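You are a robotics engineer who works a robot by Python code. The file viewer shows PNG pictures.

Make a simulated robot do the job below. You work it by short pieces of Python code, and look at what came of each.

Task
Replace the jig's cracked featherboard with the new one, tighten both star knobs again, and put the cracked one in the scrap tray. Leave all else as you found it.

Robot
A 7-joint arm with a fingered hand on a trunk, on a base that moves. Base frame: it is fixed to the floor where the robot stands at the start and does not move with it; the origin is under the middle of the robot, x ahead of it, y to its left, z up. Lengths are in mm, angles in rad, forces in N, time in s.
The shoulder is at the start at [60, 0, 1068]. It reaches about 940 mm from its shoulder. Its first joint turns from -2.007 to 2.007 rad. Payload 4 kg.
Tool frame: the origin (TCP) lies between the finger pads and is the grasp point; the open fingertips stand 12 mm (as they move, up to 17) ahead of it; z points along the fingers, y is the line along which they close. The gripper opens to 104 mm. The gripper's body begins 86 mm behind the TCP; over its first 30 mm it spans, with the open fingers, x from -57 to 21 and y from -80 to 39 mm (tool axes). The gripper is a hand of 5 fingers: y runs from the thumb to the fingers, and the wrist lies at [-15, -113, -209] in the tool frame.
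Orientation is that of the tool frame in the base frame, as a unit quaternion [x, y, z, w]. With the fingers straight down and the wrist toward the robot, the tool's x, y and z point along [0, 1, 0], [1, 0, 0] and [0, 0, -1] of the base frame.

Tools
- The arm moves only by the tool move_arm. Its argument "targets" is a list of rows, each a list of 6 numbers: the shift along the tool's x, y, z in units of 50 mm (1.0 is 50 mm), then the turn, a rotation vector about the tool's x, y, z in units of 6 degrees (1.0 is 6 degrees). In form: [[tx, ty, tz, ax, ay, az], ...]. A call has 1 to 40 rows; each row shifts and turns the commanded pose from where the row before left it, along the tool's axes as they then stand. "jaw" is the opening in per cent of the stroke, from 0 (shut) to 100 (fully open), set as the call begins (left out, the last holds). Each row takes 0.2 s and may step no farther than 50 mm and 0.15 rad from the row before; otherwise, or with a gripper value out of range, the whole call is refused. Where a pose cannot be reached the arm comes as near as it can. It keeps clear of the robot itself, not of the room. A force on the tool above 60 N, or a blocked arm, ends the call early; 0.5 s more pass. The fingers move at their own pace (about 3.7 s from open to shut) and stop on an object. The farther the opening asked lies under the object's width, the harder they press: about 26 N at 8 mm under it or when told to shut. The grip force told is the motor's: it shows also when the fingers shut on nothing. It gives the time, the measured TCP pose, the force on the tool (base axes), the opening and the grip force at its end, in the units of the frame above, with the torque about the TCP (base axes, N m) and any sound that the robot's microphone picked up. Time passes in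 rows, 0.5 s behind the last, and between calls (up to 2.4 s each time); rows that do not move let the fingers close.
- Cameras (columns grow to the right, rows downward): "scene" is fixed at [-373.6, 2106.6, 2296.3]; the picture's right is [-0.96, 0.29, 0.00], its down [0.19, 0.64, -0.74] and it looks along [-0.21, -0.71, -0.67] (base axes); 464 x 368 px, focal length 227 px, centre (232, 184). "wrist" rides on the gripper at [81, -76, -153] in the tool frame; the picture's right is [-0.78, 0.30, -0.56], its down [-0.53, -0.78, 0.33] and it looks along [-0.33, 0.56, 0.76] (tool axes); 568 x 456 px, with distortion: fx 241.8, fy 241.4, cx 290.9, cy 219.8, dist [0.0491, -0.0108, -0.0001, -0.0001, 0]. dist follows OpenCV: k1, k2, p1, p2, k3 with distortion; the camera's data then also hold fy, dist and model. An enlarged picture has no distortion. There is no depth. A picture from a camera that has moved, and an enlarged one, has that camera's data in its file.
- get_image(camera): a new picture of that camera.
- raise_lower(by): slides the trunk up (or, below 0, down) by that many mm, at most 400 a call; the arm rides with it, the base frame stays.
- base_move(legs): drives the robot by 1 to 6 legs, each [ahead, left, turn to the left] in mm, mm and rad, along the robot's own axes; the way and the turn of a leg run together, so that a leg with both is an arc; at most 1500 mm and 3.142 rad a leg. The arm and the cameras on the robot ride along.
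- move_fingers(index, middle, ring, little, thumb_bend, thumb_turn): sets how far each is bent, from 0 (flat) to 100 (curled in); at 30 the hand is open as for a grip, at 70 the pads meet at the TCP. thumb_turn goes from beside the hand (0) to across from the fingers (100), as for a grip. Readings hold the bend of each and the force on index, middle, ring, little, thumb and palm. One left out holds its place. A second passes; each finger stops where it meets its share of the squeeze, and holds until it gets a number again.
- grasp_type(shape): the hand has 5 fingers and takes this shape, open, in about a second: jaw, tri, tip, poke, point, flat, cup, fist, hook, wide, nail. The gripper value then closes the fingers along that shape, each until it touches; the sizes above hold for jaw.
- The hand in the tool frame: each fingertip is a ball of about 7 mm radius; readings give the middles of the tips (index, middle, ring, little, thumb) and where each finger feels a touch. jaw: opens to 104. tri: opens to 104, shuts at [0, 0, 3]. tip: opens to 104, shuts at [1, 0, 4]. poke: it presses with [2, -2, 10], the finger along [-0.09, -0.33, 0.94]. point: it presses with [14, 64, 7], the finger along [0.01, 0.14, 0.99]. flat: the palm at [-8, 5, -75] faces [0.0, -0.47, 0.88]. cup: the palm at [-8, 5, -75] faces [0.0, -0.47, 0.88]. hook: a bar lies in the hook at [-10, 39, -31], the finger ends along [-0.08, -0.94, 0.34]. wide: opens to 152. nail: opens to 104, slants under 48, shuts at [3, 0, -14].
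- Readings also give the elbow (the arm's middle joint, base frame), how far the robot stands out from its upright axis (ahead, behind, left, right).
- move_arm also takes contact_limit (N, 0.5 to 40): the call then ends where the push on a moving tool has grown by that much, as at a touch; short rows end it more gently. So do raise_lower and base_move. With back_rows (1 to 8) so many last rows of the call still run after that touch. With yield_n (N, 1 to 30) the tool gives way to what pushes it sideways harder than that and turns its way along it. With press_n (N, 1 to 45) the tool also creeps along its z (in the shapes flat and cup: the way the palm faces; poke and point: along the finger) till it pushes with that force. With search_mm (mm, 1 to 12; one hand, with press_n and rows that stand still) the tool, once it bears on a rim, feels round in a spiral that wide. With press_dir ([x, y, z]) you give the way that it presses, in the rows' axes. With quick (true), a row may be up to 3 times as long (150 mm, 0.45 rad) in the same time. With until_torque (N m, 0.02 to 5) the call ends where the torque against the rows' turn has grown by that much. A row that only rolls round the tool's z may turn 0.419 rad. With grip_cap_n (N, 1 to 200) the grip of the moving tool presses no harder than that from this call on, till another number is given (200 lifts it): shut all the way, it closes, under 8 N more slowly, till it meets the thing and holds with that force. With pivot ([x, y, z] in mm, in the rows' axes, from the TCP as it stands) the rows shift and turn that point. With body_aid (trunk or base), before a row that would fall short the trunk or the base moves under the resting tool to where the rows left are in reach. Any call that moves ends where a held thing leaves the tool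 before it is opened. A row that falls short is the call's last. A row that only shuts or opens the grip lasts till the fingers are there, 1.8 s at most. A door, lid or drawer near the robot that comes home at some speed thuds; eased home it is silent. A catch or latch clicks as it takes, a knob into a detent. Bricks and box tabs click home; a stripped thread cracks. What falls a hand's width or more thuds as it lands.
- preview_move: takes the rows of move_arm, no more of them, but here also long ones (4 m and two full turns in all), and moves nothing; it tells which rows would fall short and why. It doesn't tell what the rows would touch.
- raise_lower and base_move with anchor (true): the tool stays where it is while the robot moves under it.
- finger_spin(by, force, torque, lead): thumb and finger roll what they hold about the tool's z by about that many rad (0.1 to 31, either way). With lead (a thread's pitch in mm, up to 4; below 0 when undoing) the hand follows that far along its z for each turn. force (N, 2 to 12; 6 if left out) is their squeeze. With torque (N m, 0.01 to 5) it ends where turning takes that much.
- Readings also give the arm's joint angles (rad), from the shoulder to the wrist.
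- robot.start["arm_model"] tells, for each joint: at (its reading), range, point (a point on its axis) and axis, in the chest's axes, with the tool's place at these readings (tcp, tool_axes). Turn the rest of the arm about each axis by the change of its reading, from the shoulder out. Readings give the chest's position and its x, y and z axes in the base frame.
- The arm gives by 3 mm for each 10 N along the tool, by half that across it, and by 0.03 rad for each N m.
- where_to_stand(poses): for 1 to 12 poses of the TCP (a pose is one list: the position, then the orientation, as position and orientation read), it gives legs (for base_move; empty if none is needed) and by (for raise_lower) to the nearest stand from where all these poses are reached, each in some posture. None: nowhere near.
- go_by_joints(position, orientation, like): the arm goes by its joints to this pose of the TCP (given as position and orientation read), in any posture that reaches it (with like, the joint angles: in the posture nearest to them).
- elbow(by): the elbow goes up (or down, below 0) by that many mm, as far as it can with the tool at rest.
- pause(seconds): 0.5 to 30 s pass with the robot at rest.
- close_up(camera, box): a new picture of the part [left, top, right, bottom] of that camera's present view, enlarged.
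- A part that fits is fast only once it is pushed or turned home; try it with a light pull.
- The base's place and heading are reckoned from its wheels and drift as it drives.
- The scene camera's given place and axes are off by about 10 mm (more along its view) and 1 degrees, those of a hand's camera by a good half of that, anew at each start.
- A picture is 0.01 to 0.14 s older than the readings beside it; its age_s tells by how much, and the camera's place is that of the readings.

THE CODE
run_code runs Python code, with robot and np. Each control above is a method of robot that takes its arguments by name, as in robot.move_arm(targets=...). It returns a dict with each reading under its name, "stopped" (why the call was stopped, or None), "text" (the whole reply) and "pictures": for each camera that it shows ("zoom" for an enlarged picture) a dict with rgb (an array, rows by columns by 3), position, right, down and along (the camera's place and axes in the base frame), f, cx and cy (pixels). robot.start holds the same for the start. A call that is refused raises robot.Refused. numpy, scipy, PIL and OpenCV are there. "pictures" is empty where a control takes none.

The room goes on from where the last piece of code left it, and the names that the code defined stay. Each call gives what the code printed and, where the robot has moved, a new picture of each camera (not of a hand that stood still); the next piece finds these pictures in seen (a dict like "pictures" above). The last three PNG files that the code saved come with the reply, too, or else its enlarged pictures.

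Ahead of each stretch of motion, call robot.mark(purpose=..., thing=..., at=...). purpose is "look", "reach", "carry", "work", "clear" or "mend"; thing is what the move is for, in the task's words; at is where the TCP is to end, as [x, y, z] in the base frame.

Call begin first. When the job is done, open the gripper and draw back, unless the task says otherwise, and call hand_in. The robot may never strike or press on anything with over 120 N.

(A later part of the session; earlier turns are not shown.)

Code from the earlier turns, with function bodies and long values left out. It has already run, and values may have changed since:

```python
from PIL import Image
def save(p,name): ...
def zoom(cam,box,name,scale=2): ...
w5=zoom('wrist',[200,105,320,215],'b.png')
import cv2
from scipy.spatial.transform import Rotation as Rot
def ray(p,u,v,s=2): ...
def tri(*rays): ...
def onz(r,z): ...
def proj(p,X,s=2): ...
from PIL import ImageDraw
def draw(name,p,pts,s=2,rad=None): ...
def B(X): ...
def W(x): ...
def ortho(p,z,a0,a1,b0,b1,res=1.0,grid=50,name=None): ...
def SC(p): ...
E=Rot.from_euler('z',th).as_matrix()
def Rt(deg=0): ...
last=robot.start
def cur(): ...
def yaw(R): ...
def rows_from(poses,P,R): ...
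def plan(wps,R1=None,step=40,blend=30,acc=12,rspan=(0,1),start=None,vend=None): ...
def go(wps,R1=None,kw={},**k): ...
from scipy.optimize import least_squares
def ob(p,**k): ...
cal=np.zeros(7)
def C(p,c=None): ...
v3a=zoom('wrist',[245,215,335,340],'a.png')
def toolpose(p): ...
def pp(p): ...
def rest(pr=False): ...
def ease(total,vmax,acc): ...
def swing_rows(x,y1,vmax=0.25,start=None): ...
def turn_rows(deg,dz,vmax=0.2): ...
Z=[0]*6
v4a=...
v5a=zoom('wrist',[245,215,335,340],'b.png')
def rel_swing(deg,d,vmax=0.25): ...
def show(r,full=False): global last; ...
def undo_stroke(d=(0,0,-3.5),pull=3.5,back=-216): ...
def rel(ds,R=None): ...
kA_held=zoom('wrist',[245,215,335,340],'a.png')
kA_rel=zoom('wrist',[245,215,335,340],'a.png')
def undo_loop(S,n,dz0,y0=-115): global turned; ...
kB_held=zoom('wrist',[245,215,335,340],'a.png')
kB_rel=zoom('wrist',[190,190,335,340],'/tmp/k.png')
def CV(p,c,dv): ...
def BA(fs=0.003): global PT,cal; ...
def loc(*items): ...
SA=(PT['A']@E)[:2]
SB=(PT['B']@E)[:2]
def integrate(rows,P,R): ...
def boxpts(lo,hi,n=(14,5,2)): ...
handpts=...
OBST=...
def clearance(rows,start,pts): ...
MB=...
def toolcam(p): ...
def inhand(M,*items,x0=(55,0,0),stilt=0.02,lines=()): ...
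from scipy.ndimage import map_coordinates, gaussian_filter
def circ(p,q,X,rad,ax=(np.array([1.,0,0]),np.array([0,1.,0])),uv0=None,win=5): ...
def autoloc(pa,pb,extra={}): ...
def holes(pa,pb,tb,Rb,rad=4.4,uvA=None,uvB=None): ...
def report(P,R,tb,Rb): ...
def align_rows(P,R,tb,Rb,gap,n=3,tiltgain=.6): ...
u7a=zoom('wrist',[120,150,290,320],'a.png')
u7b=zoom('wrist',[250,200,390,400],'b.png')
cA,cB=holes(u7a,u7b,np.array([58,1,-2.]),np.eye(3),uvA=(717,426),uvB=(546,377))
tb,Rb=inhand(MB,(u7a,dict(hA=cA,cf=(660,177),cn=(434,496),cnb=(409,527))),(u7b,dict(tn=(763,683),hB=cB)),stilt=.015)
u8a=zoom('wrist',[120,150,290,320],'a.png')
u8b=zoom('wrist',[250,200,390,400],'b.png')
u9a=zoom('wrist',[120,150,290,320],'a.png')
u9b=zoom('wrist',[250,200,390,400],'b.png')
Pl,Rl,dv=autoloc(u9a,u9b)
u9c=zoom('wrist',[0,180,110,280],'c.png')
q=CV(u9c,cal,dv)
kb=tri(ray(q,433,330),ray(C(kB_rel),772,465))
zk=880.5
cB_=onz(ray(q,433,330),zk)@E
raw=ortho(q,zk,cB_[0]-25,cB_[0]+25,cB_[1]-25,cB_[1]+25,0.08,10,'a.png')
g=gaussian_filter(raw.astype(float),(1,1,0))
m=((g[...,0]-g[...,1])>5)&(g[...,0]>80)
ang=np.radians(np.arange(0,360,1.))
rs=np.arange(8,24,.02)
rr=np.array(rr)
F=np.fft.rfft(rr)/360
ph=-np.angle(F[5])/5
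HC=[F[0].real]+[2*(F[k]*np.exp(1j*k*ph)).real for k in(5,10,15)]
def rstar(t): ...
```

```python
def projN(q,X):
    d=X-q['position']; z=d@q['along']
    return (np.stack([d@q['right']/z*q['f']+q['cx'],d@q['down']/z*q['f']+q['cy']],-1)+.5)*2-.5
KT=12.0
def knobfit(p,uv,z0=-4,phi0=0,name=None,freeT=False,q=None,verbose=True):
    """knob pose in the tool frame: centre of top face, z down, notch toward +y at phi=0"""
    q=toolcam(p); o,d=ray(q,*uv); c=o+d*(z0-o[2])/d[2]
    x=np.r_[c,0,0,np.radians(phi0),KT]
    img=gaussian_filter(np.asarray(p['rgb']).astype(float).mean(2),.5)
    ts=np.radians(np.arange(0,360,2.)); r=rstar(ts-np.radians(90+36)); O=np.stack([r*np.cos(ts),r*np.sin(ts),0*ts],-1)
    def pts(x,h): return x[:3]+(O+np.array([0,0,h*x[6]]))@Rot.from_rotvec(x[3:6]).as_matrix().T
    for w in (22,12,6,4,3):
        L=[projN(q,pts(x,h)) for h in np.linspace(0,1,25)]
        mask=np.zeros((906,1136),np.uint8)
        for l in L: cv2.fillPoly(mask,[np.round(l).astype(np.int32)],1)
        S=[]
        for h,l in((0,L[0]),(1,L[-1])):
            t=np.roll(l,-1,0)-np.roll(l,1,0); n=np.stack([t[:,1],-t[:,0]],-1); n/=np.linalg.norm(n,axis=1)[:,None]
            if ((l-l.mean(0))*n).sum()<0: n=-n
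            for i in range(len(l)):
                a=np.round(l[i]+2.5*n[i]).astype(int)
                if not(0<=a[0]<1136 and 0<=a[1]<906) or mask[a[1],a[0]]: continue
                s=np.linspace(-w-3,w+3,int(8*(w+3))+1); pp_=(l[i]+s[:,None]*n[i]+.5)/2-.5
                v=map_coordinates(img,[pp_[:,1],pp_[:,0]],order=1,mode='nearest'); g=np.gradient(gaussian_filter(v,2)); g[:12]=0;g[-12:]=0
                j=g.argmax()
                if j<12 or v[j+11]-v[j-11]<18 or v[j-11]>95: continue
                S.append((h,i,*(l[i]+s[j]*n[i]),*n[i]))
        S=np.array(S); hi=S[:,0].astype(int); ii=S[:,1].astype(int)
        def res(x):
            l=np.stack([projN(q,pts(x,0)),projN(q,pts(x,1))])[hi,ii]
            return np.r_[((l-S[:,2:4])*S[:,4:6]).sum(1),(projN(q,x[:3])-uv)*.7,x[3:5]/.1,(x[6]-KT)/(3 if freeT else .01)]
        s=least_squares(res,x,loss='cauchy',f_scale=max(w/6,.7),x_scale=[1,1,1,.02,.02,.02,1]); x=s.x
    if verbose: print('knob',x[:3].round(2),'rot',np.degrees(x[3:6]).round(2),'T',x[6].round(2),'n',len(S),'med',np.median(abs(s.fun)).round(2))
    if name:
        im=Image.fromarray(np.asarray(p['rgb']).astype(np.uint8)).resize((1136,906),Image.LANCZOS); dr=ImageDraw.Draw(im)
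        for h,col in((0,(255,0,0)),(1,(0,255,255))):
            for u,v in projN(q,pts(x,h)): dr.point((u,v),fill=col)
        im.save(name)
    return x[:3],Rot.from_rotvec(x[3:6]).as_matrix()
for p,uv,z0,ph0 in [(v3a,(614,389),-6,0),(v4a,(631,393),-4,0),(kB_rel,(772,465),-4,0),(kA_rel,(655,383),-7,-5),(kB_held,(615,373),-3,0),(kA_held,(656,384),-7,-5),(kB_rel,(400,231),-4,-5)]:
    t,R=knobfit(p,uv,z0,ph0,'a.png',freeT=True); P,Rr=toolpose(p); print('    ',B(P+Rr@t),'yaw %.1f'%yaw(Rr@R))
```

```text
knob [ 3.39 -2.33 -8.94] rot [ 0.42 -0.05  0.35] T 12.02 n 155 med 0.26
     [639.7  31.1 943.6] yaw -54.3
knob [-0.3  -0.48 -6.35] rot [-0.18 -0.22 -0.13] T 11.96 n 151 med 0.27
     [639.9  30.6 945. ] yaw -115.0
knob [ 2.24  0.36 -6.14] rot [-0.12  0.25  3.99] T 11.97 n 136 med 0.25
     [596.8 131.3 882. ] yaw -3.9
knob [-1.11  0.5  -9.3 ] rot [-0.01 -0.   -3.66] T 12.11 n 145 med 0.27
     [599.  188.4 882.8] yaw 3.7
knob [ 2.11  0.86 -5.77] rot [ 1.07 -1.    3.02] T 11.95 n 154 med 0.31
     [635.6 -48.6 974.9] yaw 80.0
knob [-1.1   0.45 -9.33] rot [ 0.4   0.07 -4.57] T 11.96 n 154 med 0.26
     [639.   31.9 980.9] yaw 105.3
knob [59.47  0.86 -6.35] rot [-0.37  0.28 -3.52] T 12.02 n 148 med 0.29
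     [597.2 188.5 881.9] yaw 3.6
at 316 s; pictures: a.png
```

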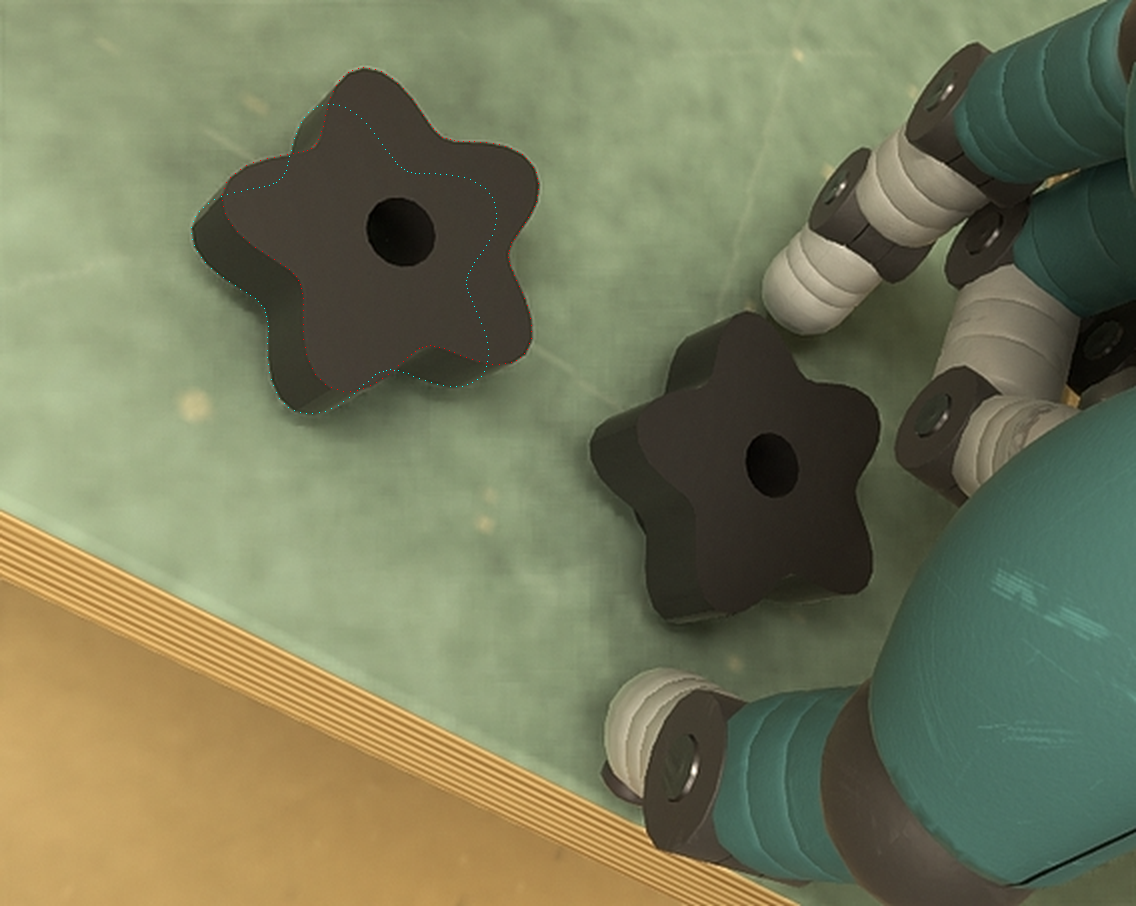

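```python
HC=[17.43,3.42]
for p,uv,z0,k in [(v3a,(614,389),-7,dict(A=(626,385),cb=(279,774),ct=(335,772))),(v4a,(631,393),-5,dict(A=(640,390),sBL=(31,792))),(v5a,(625,369),-5,dict(A=(630,367),sFL=(260,69),topFL=(453,102)))]:
    t,R=knobfit(p,uv,z0,0); P,Rr,_=loc((p,k)); print('    ',((P+Rr@t)@E).round(2),'stud',SA.round(2))
robot.mark(purpose='clear',thing='upper featherboard',at=W([639,-28,965]).tolist())
show(robot.move_arm(targets=[Z],jaw=66))
KBp=np.array([597.7,129.3]); KAp=np.array([598.3,187.5])
robot.mark(purpose='reach',thing='star knob',at=W([*KBp,877]).tolist())
p0=B(Pl); OBST['stack']=([611,-141,878],[667,56,924])
rows=plan([[p0[0],p0[1],982],[*KBp,985],[*KBp,955]],Rt(-4),start=(Pl,Rl),step=34,acc=10,blend=[26,26],vend=8,rspan=(.2,.85))
cl=clearance(rows[2:],integrate(rows,Pl,Rl)[1],handpts); print(cl)
show(robot.move_arm(targets=rows))
show(robot.grasp_type(shape='tip'))
k1=zoom('wrist',[170,210,310,340],'a.png'); rest(True)
zoom('scene',[55,145,90,178],'b.png');
```

```text
knob [ 2.85 -1.85 -7.94] rot [ 0.35 -0.08  0.36] T 12.0 n 158 med 0.27
loc P [637.73  27.19 935.25] yaw -53.91 tilt [ 0.0054 -0.005 ] res [-0.8  0.2  0.7  0.3  0.4  0.1  0.1 -0.4  0.5  0.5 -0.4  0. ]
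     [638.9   30.4  943.18] stud [638.86  30.36]
knob [-0.92  0.06 -5.25] rot [-0.22 -0.26 -0.12] T 12.0 n 151 med 0.26
loc P [639.81  30.07 938.5 ] yaw -115.16 tilt [0.0025 0.0004] res [-0.2  0.1 -0.1 -0.2  0.1 -0.1  0.   0.2  0.  -0.2]
     [638.94  30.4  943.75] stud [638.86  30.36]
knob [ 1.02  1.79 -5.93] rot [-0.22  0.31  0.01] T 12.0 n 130 med 0.26
loc P [640.14  28.37 938.85] yaw 101.00 tilt [0.0077 0.0016] res [ 0.6  0.9  0.5 -0.3 -0.2  0.1  0.5 -0.5  0.2  0.1 -0.6  0.3]
     [638.75  29.92 944.77] stud [638.86  30.36]
t 317.5 P [638.9 -28.  921.7] yaw 1.7 tilt [-0.006 -0.001] F [-0.3 -0.3  0.4] T [0.05 0.02 0.02] w 70.6 g 0.1 ff [0.1, 0.1, 0.0, 0.0, 0.1, 0.1] stop None
{'jig': 65, 'studA': 27, 'studB': 28, 'fence': 81, 'tray': 81, 'kA': 68, 'kB': 63, 'stack': 26, 'sheet': 71, 'wall': 242}
t 320.1 P [597.8 129.7 955. ] yaw -3.9 tilt [ 0.007 -0.003] F [ 0.3  0.4 -0.2] T [-0.02  0.02  0.03] w 70.4 g 0.0 ff [0.0, 0.0, 0.1, 0.1, 0.1, 0.0] stop None
t 321.0 P [597.7 129.8 954.6] yaw -3.9 tilt [ 0.007 -0.003] F [-0.1 -0.3  0.2] T [-0.02  0.02  0.  ] w 90.6 g 0.1 ff [0.1, 0.0, 0.0, 0.0, 0.0, 0.0] stop None
rest P [596.1 130.8 954.6] yaw -3.94 zaxis [ 0.0036 -0.0036 -1.    ]
at 323 s; pictures: scene, wrist, a.png, b.png
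```

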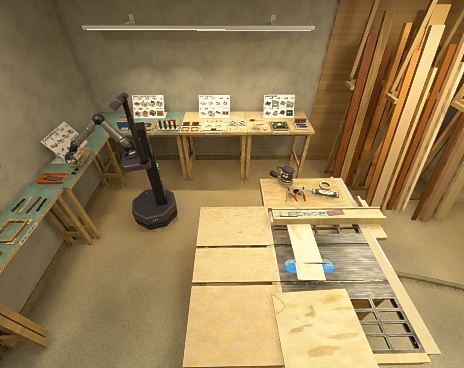

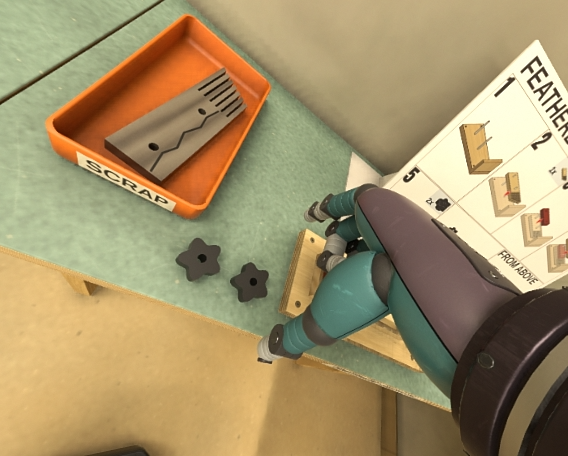

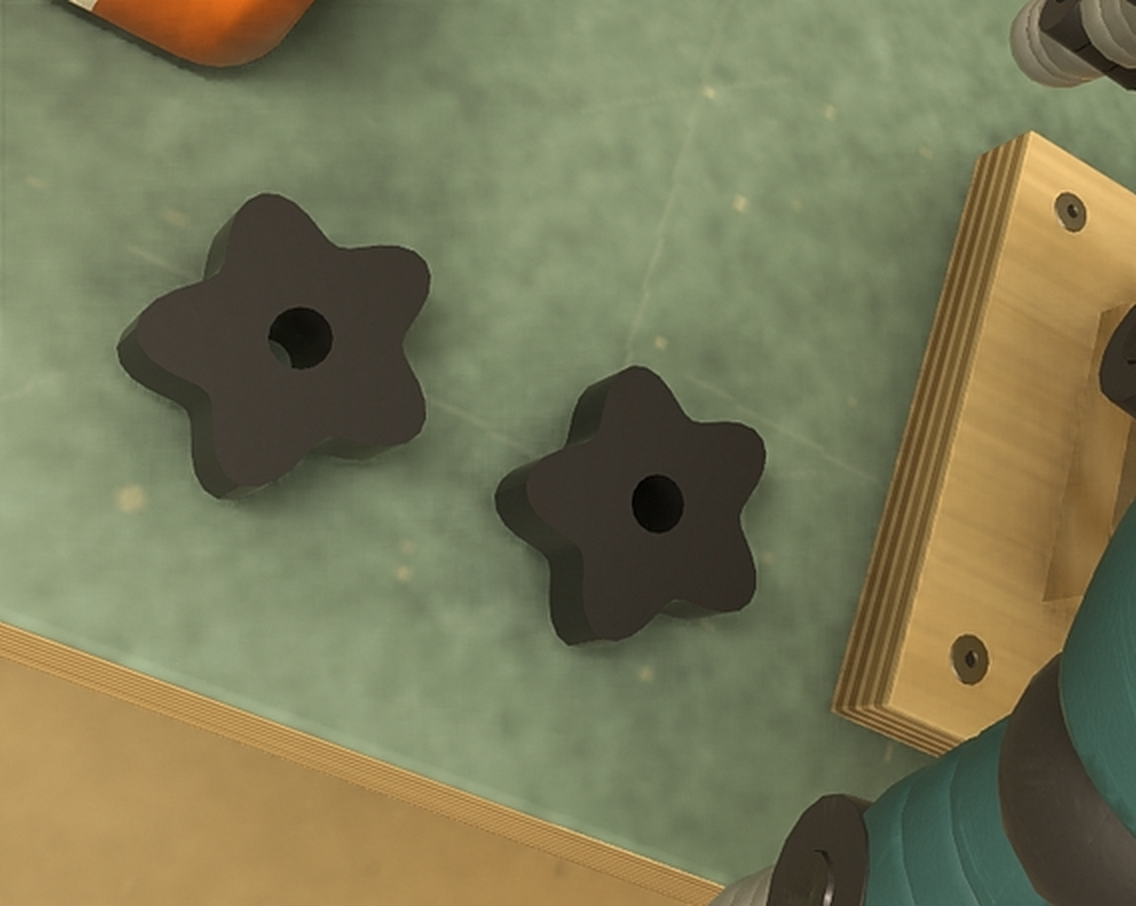

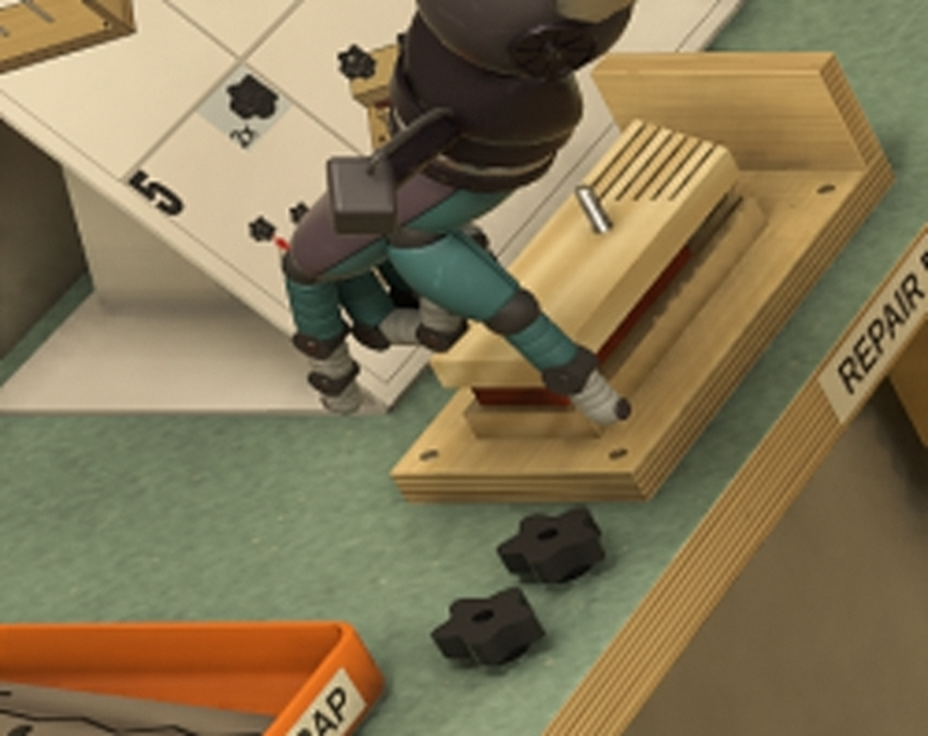

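```python
Pl,Rl,dv=loc((k1,dict(sFL=(969,659),sBL=(1070,211))))
t,R=knobfit(k1,(657,503),74,0); KBp=(Pl+Rl@t)@E; yB=yaw(Rl@R); print(KBp,yB,onz(ray(CV(k1,cal,dv),657,503),880.7)@E)
t,R=knobfit(k1,(300,338),74,-7); KAp=(Pl+Rl@t)@E; yA=yaw(Rl@R); print(KAp,yA,onz(ray(CV(k1,cal,dv),300,338),880.7)@E)
KBp=onz(ray(CV(k1,cal,dv),657,503),880.7)@E; KAp=onz(ray(CV(k1,cal,dv),300,338),880.7)@E
go([[KBp[0]-.6,KBp[1]-.3,877]],Rt(yB),start=(Pl,Rl),step=13,acc=6,vend=3,kw=dict(jaw=48))
k2=zoom('wrist',[245,215,335,340],'a.png'); rest(True)
def bore(p,X=(0,0,-4)):
    q=toolcam(p); uv=proj(q,np.array(X,float)); img=cv2.GaussianBlur(np.asarray(p['rgb']).astype(np.float32).mean(2),(0,0),5)
    u,v=(uv/2).astype(int); sub=img[v-25:v+26,u-25:u+26]; j=np.unravel_index(sub.argmin(),sub.shape)
    c,r,e=circ(p,q,np.array(X,float),4.35,uv0=((u-25+j[1])*2,(v-25+j[0])*2)); print('bore',c.round(1),round(r,2),round(e,2)); return c
t,R=knobfit(k2,bore(k2),-4,0,'a.png')
```

```text
loc P [596.82 129.44 955.11] yaw -3.95 tilt [ 0.0037 -0.0044] res [ 0.4 -1.9  0.7 -0.4  0.1 -0.   0.5 -0.6 -0.1  0.7]
knob [ 0.15  0.52 74.42] rot [0.21 0.07 0.03] T 12.0 n 176 med 0.25
[597.62498203 129.22711976 880.68735823] -3.9734923776224944 [597.64687981 129.27929861 880.7       ]
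knob [57.66 -2.95 74.19] rot [ 0.18  0.26 -7.47] T 12.0 n 154 med 0.25
[598.1173805  186.8449897  880.67067861] 3.526908968124469 [598.03550672 186.84612039 880.7       ]
t 327.7 P [597.2 128.9 877.3] yaw -3.7 tilt [-0.     0.003] F [ 1.  -0.1 -0.7] T [ 0.01  0.   -0.01] w 47.1 g 0.0 ff [0.1, 0.0, 0.0, 0.0, 0.0, 0.1] stop None
rest P [595.6 130.5 876.4] yaw -3.92 zaxis [ 0.0004  0.0039 -1.    ]
bore [617.7 384.9] 4.25 0.32
knob [-0.12  1.03 -3.25] rot [-0.28 -0.25 -0.  ] T 12.0 n 152 med 0.27
at 328 s; pictures: scene, wrist, a.png
```

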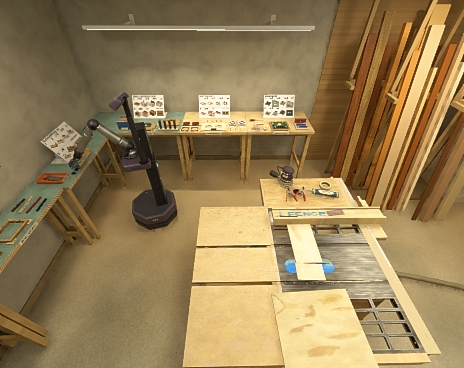

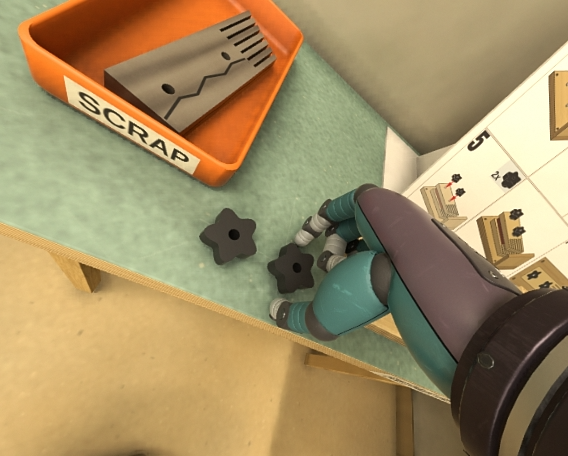

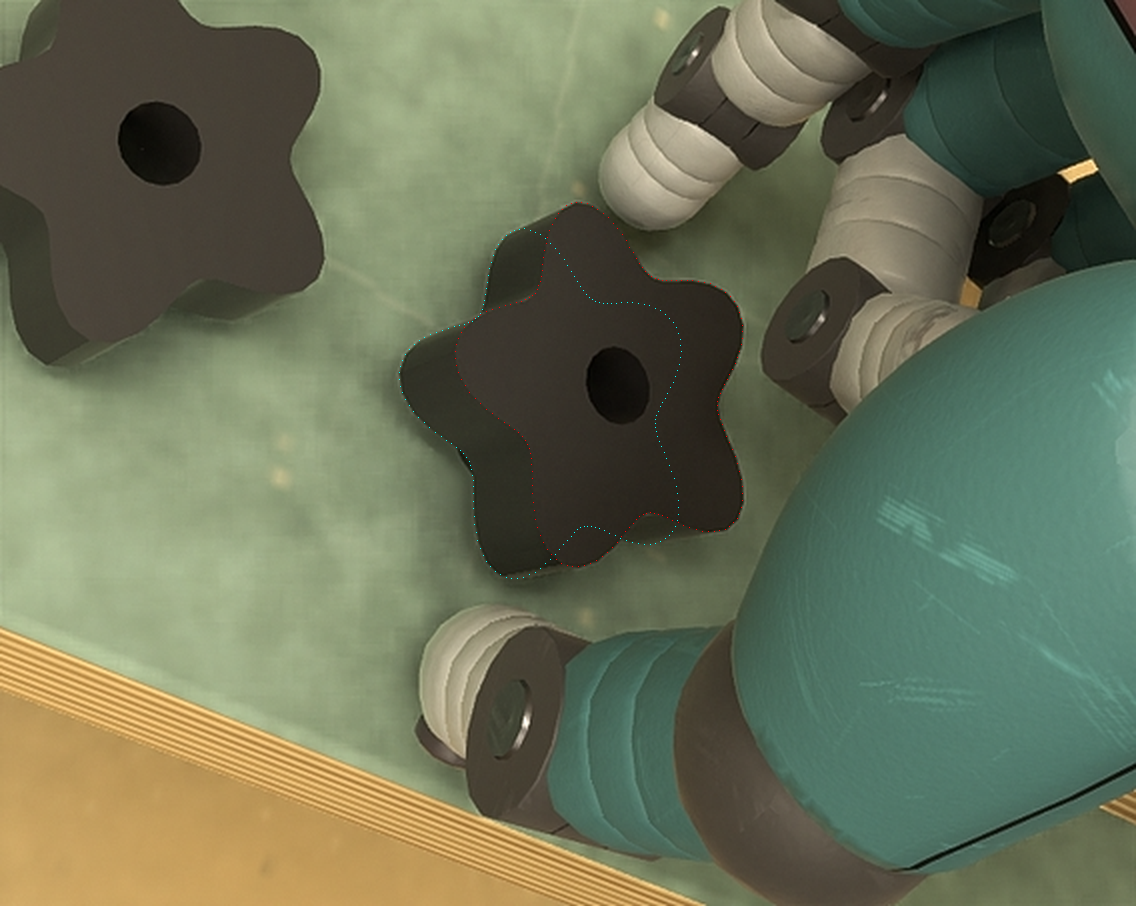

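```python
show(robot.move_arm(targets=[Z],jaw=20,grip_cap_n=8))
k3=zoom('wrist',[245,215,335,340],'/tmp/x.png'); tk,Rk=knobfit(k3,bore(k3),-4,0,'c.png')
robot.mark(purpose='carry',thing='star knob',at=W([*SB,945]).tolist())
if last['width']>27 and abs(Rot.from_matrix(Rk).as_rotvec()).max()<.15:
    Pr,Rr=rest(); st_=(W([*(KBp[:2]),880.7])-Rr@np.array([-.12,1.03,-3.25]),Rr); p0=B(st_[0])
    tgt=(W([*SB,945.2+6.5])-Rt(88)@(tk+Rk@[0,0,20]))@E
    go([[p0[0],p0[1],985],[tgt[0],tgt[1],988],tgt],Rt(88),start=st_,step=25,acc=8,blend=[45,18],rspan=(.2,.92),vend=6)
k4=zoom('wrist',[245,215,335,340],'/tmp/x.png'); rest(True)
tk,Rk=knobfit(k4,bore(k4),-4,0,'a.png')
k4b=zoom('wrist',[130,160,340,420],'b.png')
```

```text
t 328.9 P [597.1 128.7 877.1] yaw -3.9 tilt [-0.     0.003] F [-0.4 -0.1  0.3] T [ 0.02  0.04 -0.03] w 30.7 g 8.1 ff [6.6, 0.0, 0.1, 0.1, 6.7, 0.1] stop None
      touch [[0.1, 18.7, 4.2], None, None, None, [-0.1, -17.6, 2.7]]
bore [627.6 359.6] 4.2 0.26
knob [ 0.2   3.8  -4.29] rot [-0.03  0.1  -0.16] T 12.0 n 150 med 0.27
t 333.8 P [639.9 -54.1 967. ] yaw 87.9 tilt [-0.002  0.004] F [0.4 0.9 0. ] T [ 0.03 -0.02  0.02] w 31.5 g 8.1 ff [7.1, 0.0, 0.1, 0.0, 7.1, 0.0] stop None
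      touch [[-0.3, 18.4, 4.6], None, None, None, [1.1, -16.1, 2.6]]
rest P [638.7 -52.8 965.8] yaw 87.85 zaxis [-0.0005  0.0043 -1.    ]
bore [631.4 357.7] 4.17 0.37
knob [-0.09  4.17 -4.45] rot [ 0.89 -0.11 -0.82] T 12.0 n 157 med 0.27
at 334 s; pictures: scene, wrist, x.png, a.png, b.png
```

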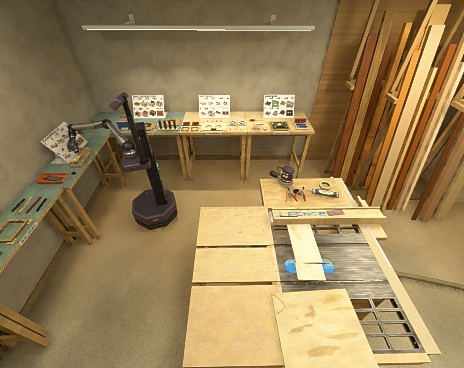

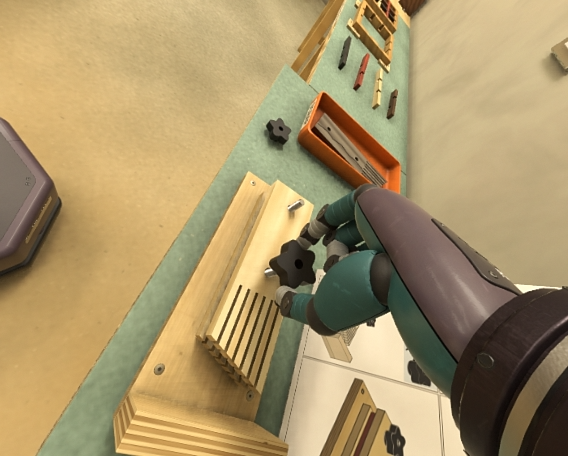

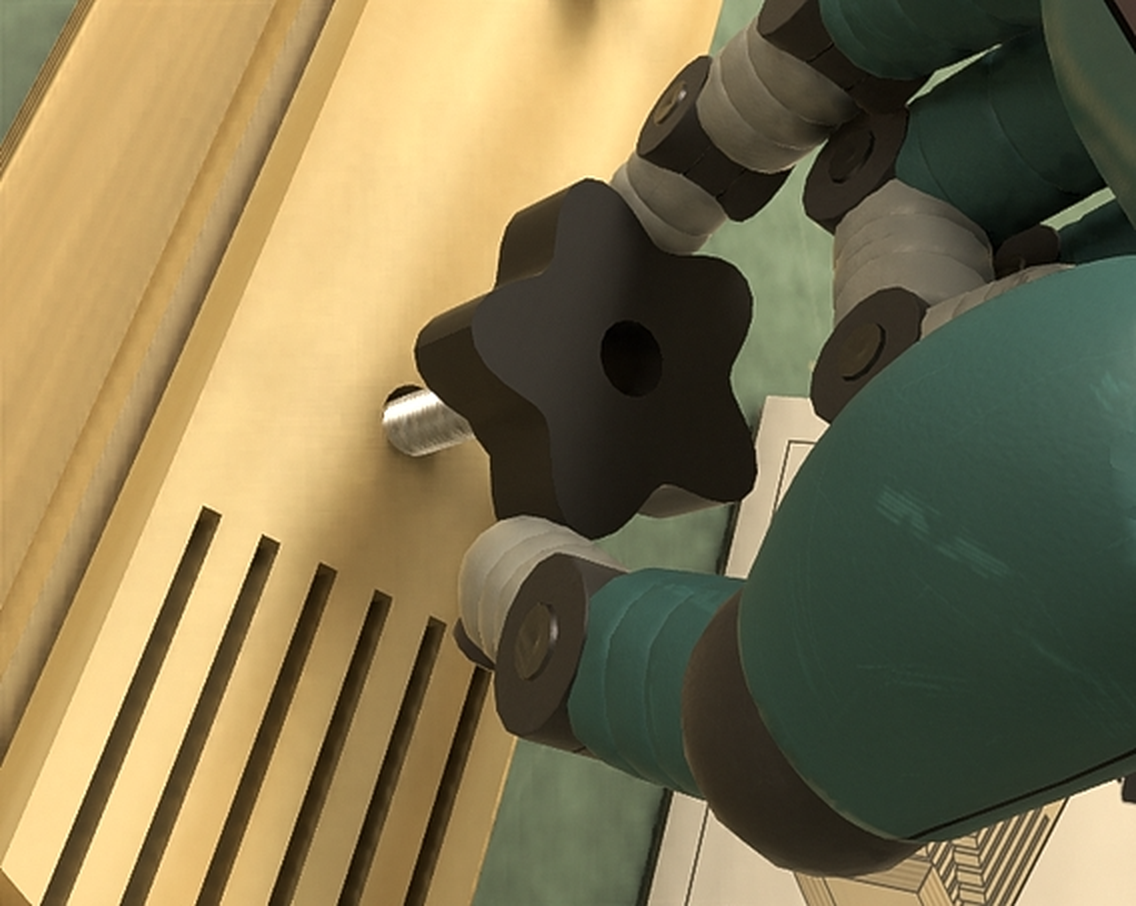

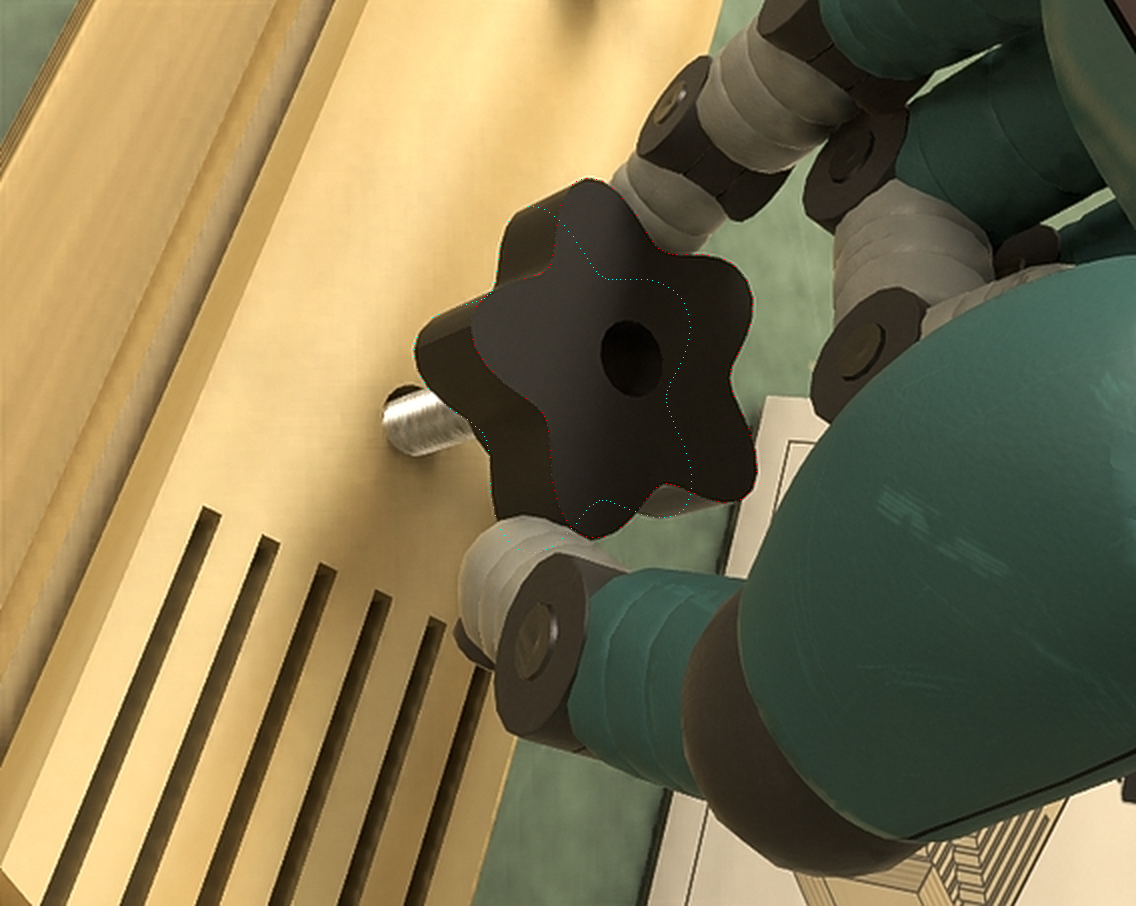

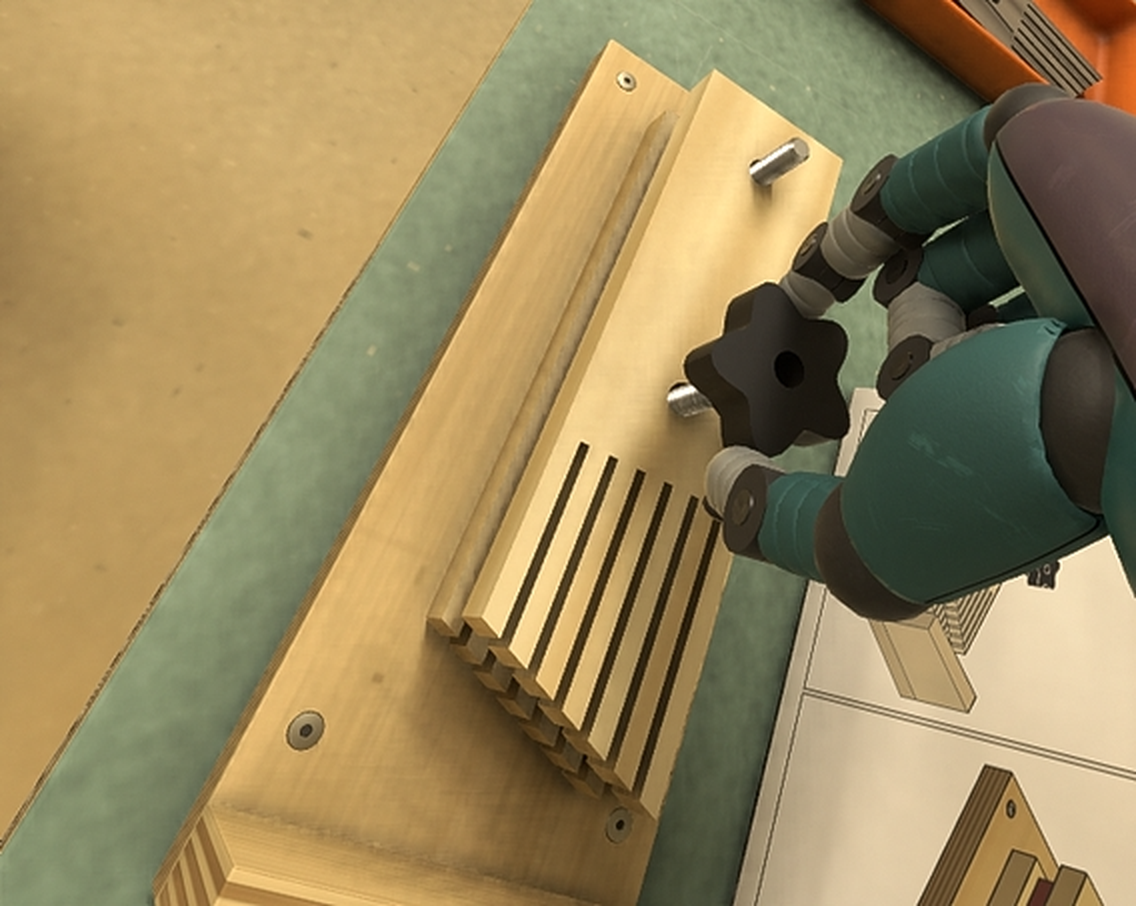

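```python
PT['sBR']=PT['sFR']+PT['sBL']-PT['sFL']; print(B(onz(ray(C(w5),643,538),878.7)),B(PT['sBR']))
def locB():
    pa=zoom('wrist',[235,165,315,230],'b.png'); pb=zoom('wrist',[145,340,270,420],'c.png'); ka={};kb={}
    for p,k,ns in ((pa,ka,('sFL',)),(pb,kb,('sFR','sBR'))):
        for n in ns:
            c,r,e=circ(p,C(p),PT[n],3.95,win=6); k[n]=c; print(n,c.round(1),round(r,2),round(e,2),end='; ')
    print(); P,R,dv=loc((pa,ka),(pb,kb)); print('stud A should show at',proj(CV(pa,cal,dv),PT['A']).round(1)); return P,R,dv,pa,ka,pb,kb
def kreport(P,R,S):
    e=(P+R@(tk+Rk@[0,0,20]))@E-np.r_[S,945.2]; top=(P+R@tk)@E
    print('bore-stud',e.round(2),'top',top.round(2),'knob tilt',((R@Rk)[:,2]@E)[:2].round(3),'notch yaw %.1f'%yaw(R@Rk)); return e
Pl,Rl,dv,pa,ka,pb,kb=locB(); e=kreport(Pl,Rl,SB)
print('stud foot should show at',proj(CV(k4,cal,dv),W([*SB,923.2])))
```

```text
[ 681.5 -145.2  878.7] [ 680.8 -144.6  878.7]
sFL [260.7 248.7] 3.95 0.39; sFR [132.9 353.5] 3.91 0.36; sBR [953.1 606.1] 3.61 1.44; 
loc P [639.3  -54.05 966.27] yaw 87.88 tilt [-0.0013  0.0059] res [ 0.3 -1.7  0.6  0.9  0.2  0.3  0.9  0.1 -0.8  1.7  0.1 -1.8]
stud A should show at [946.9 508.3]
bore-stud [ 1.16 -0.62  5.54] top [639.54 -49.91 970.74] knob tilt [ 0.   -0.01] notch yaw 88.7
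stud foot should show at [412.15711986 424.132944  ]
at 334 s; pictures: b.png, c.png
```

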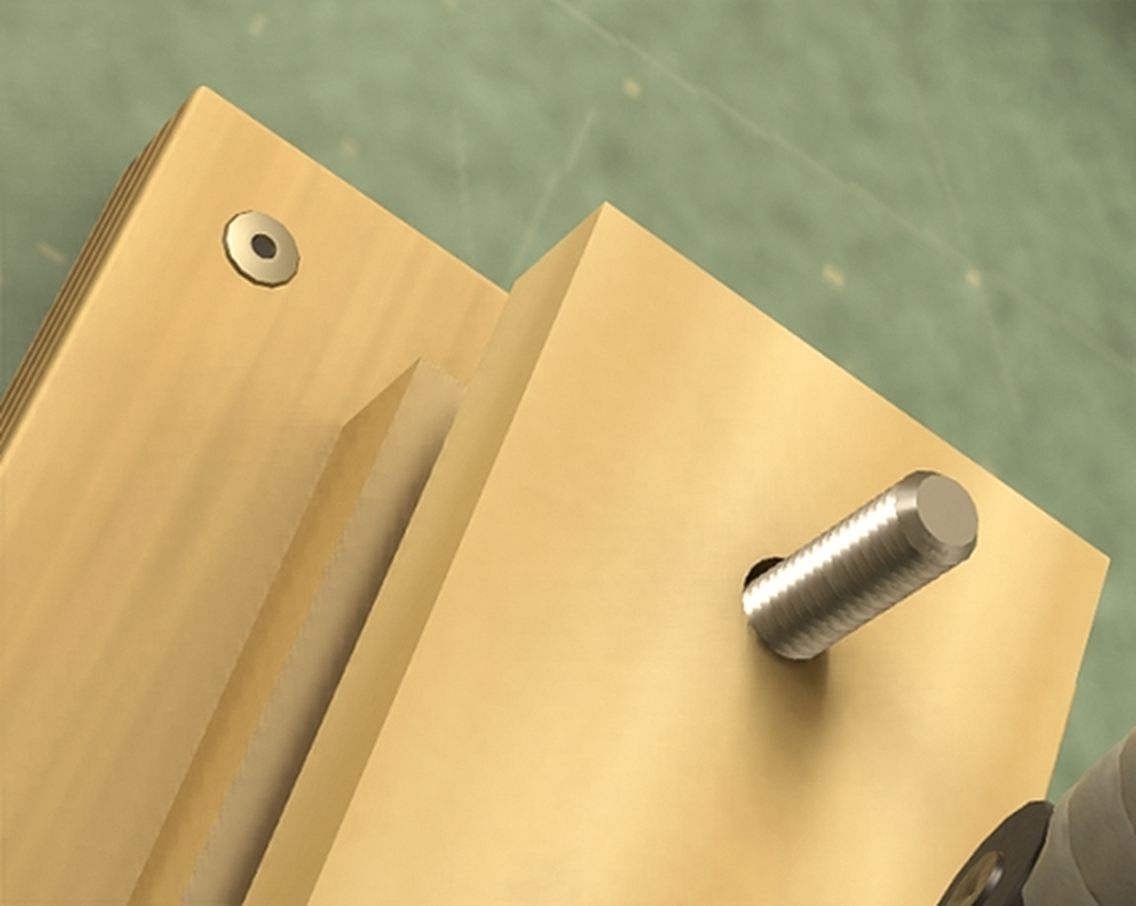

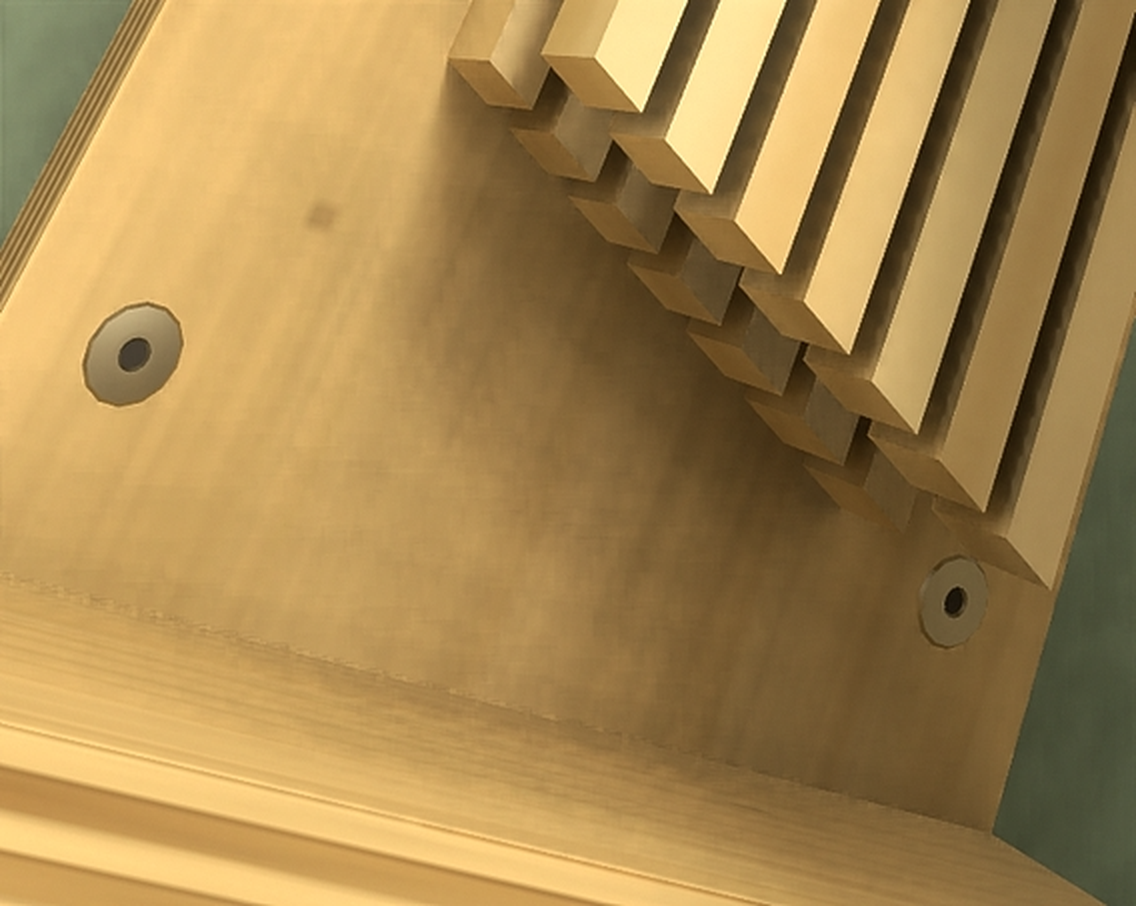

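```python
r=show(robot.move_arm(targets=rel([(-.9,.5,-1.5),(0,0,-1.5),(0,0,-1.2),(0,0,-1.2),(0,0,-1.2),(0,0,-1.5),(0,0,-2.5),(0,0,-3),(0,0,-3),(0,0,-2.5)]+[(0,0,-1.2)]*7,Rl),contact_limit=2.5))
k5=zoom('wrist',[245,215,335,340],'/tmp/x.png')
Pl,Rl,dv,pa,ka,pb,kb=locB()
tk,Rk=knobfit(k5,bore(k5,tk),-4,0,'a.png'); e=kreport(Pl,Rl,SB)
```

```text
t 337.5 P [639.4 -52.5 943.4] yaw 87.9 tilt [-0.003  0.006] F [-1.  -0.9  1.5] T [-0.02 -0.02  0.02] w 31.5 g 8.2 ff [6.6, 0.0, 0.1, 0.0, 7.3, 0.0] stop stopped in row 16: the force on the tool changed by as much as was asked; the commanded pose now lies on the row's line, as far along as the tool got
      touch [[0.1, 18.9, 5.0], None, None, None, [0.4, -18.3, 4.1]]
      stopped in row 16 the force on the tool changed by as much as was asked; the commanded pose now lies on the row's line, as far along as the tool got
sFL [379.9 144.3] 4.0 0.26; sFR [180.2 405.1] 3.99 0.35; sBR [1063.3  667.5] 4.05 0.68; 
loc P [638.57 -52.96 943.63] yaw 87.87 tilt [-0.002   0.0048] res [ 1.2  0.6 -2.4  0.8  0.1 -0.2  0.2  0.2  0.5  0.4 -0.8 -0.6]
stud A should show at [1141.   399.3]
bore [640.1 346.3] 4.19 1.48
knob [ 0.33  3.21 -4.67] rot [ 0.07 -0.18 -0.83] T 12.0 n 148 med 0.26
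bore-stud [  0.    -0.21 -16.88] top [638.37 -49.77 948.32] knob tilt [0.001 0.004] notch yaw 88.7
at 338 s; pictures: scene, wrist, b.png, c.png, a.png
```

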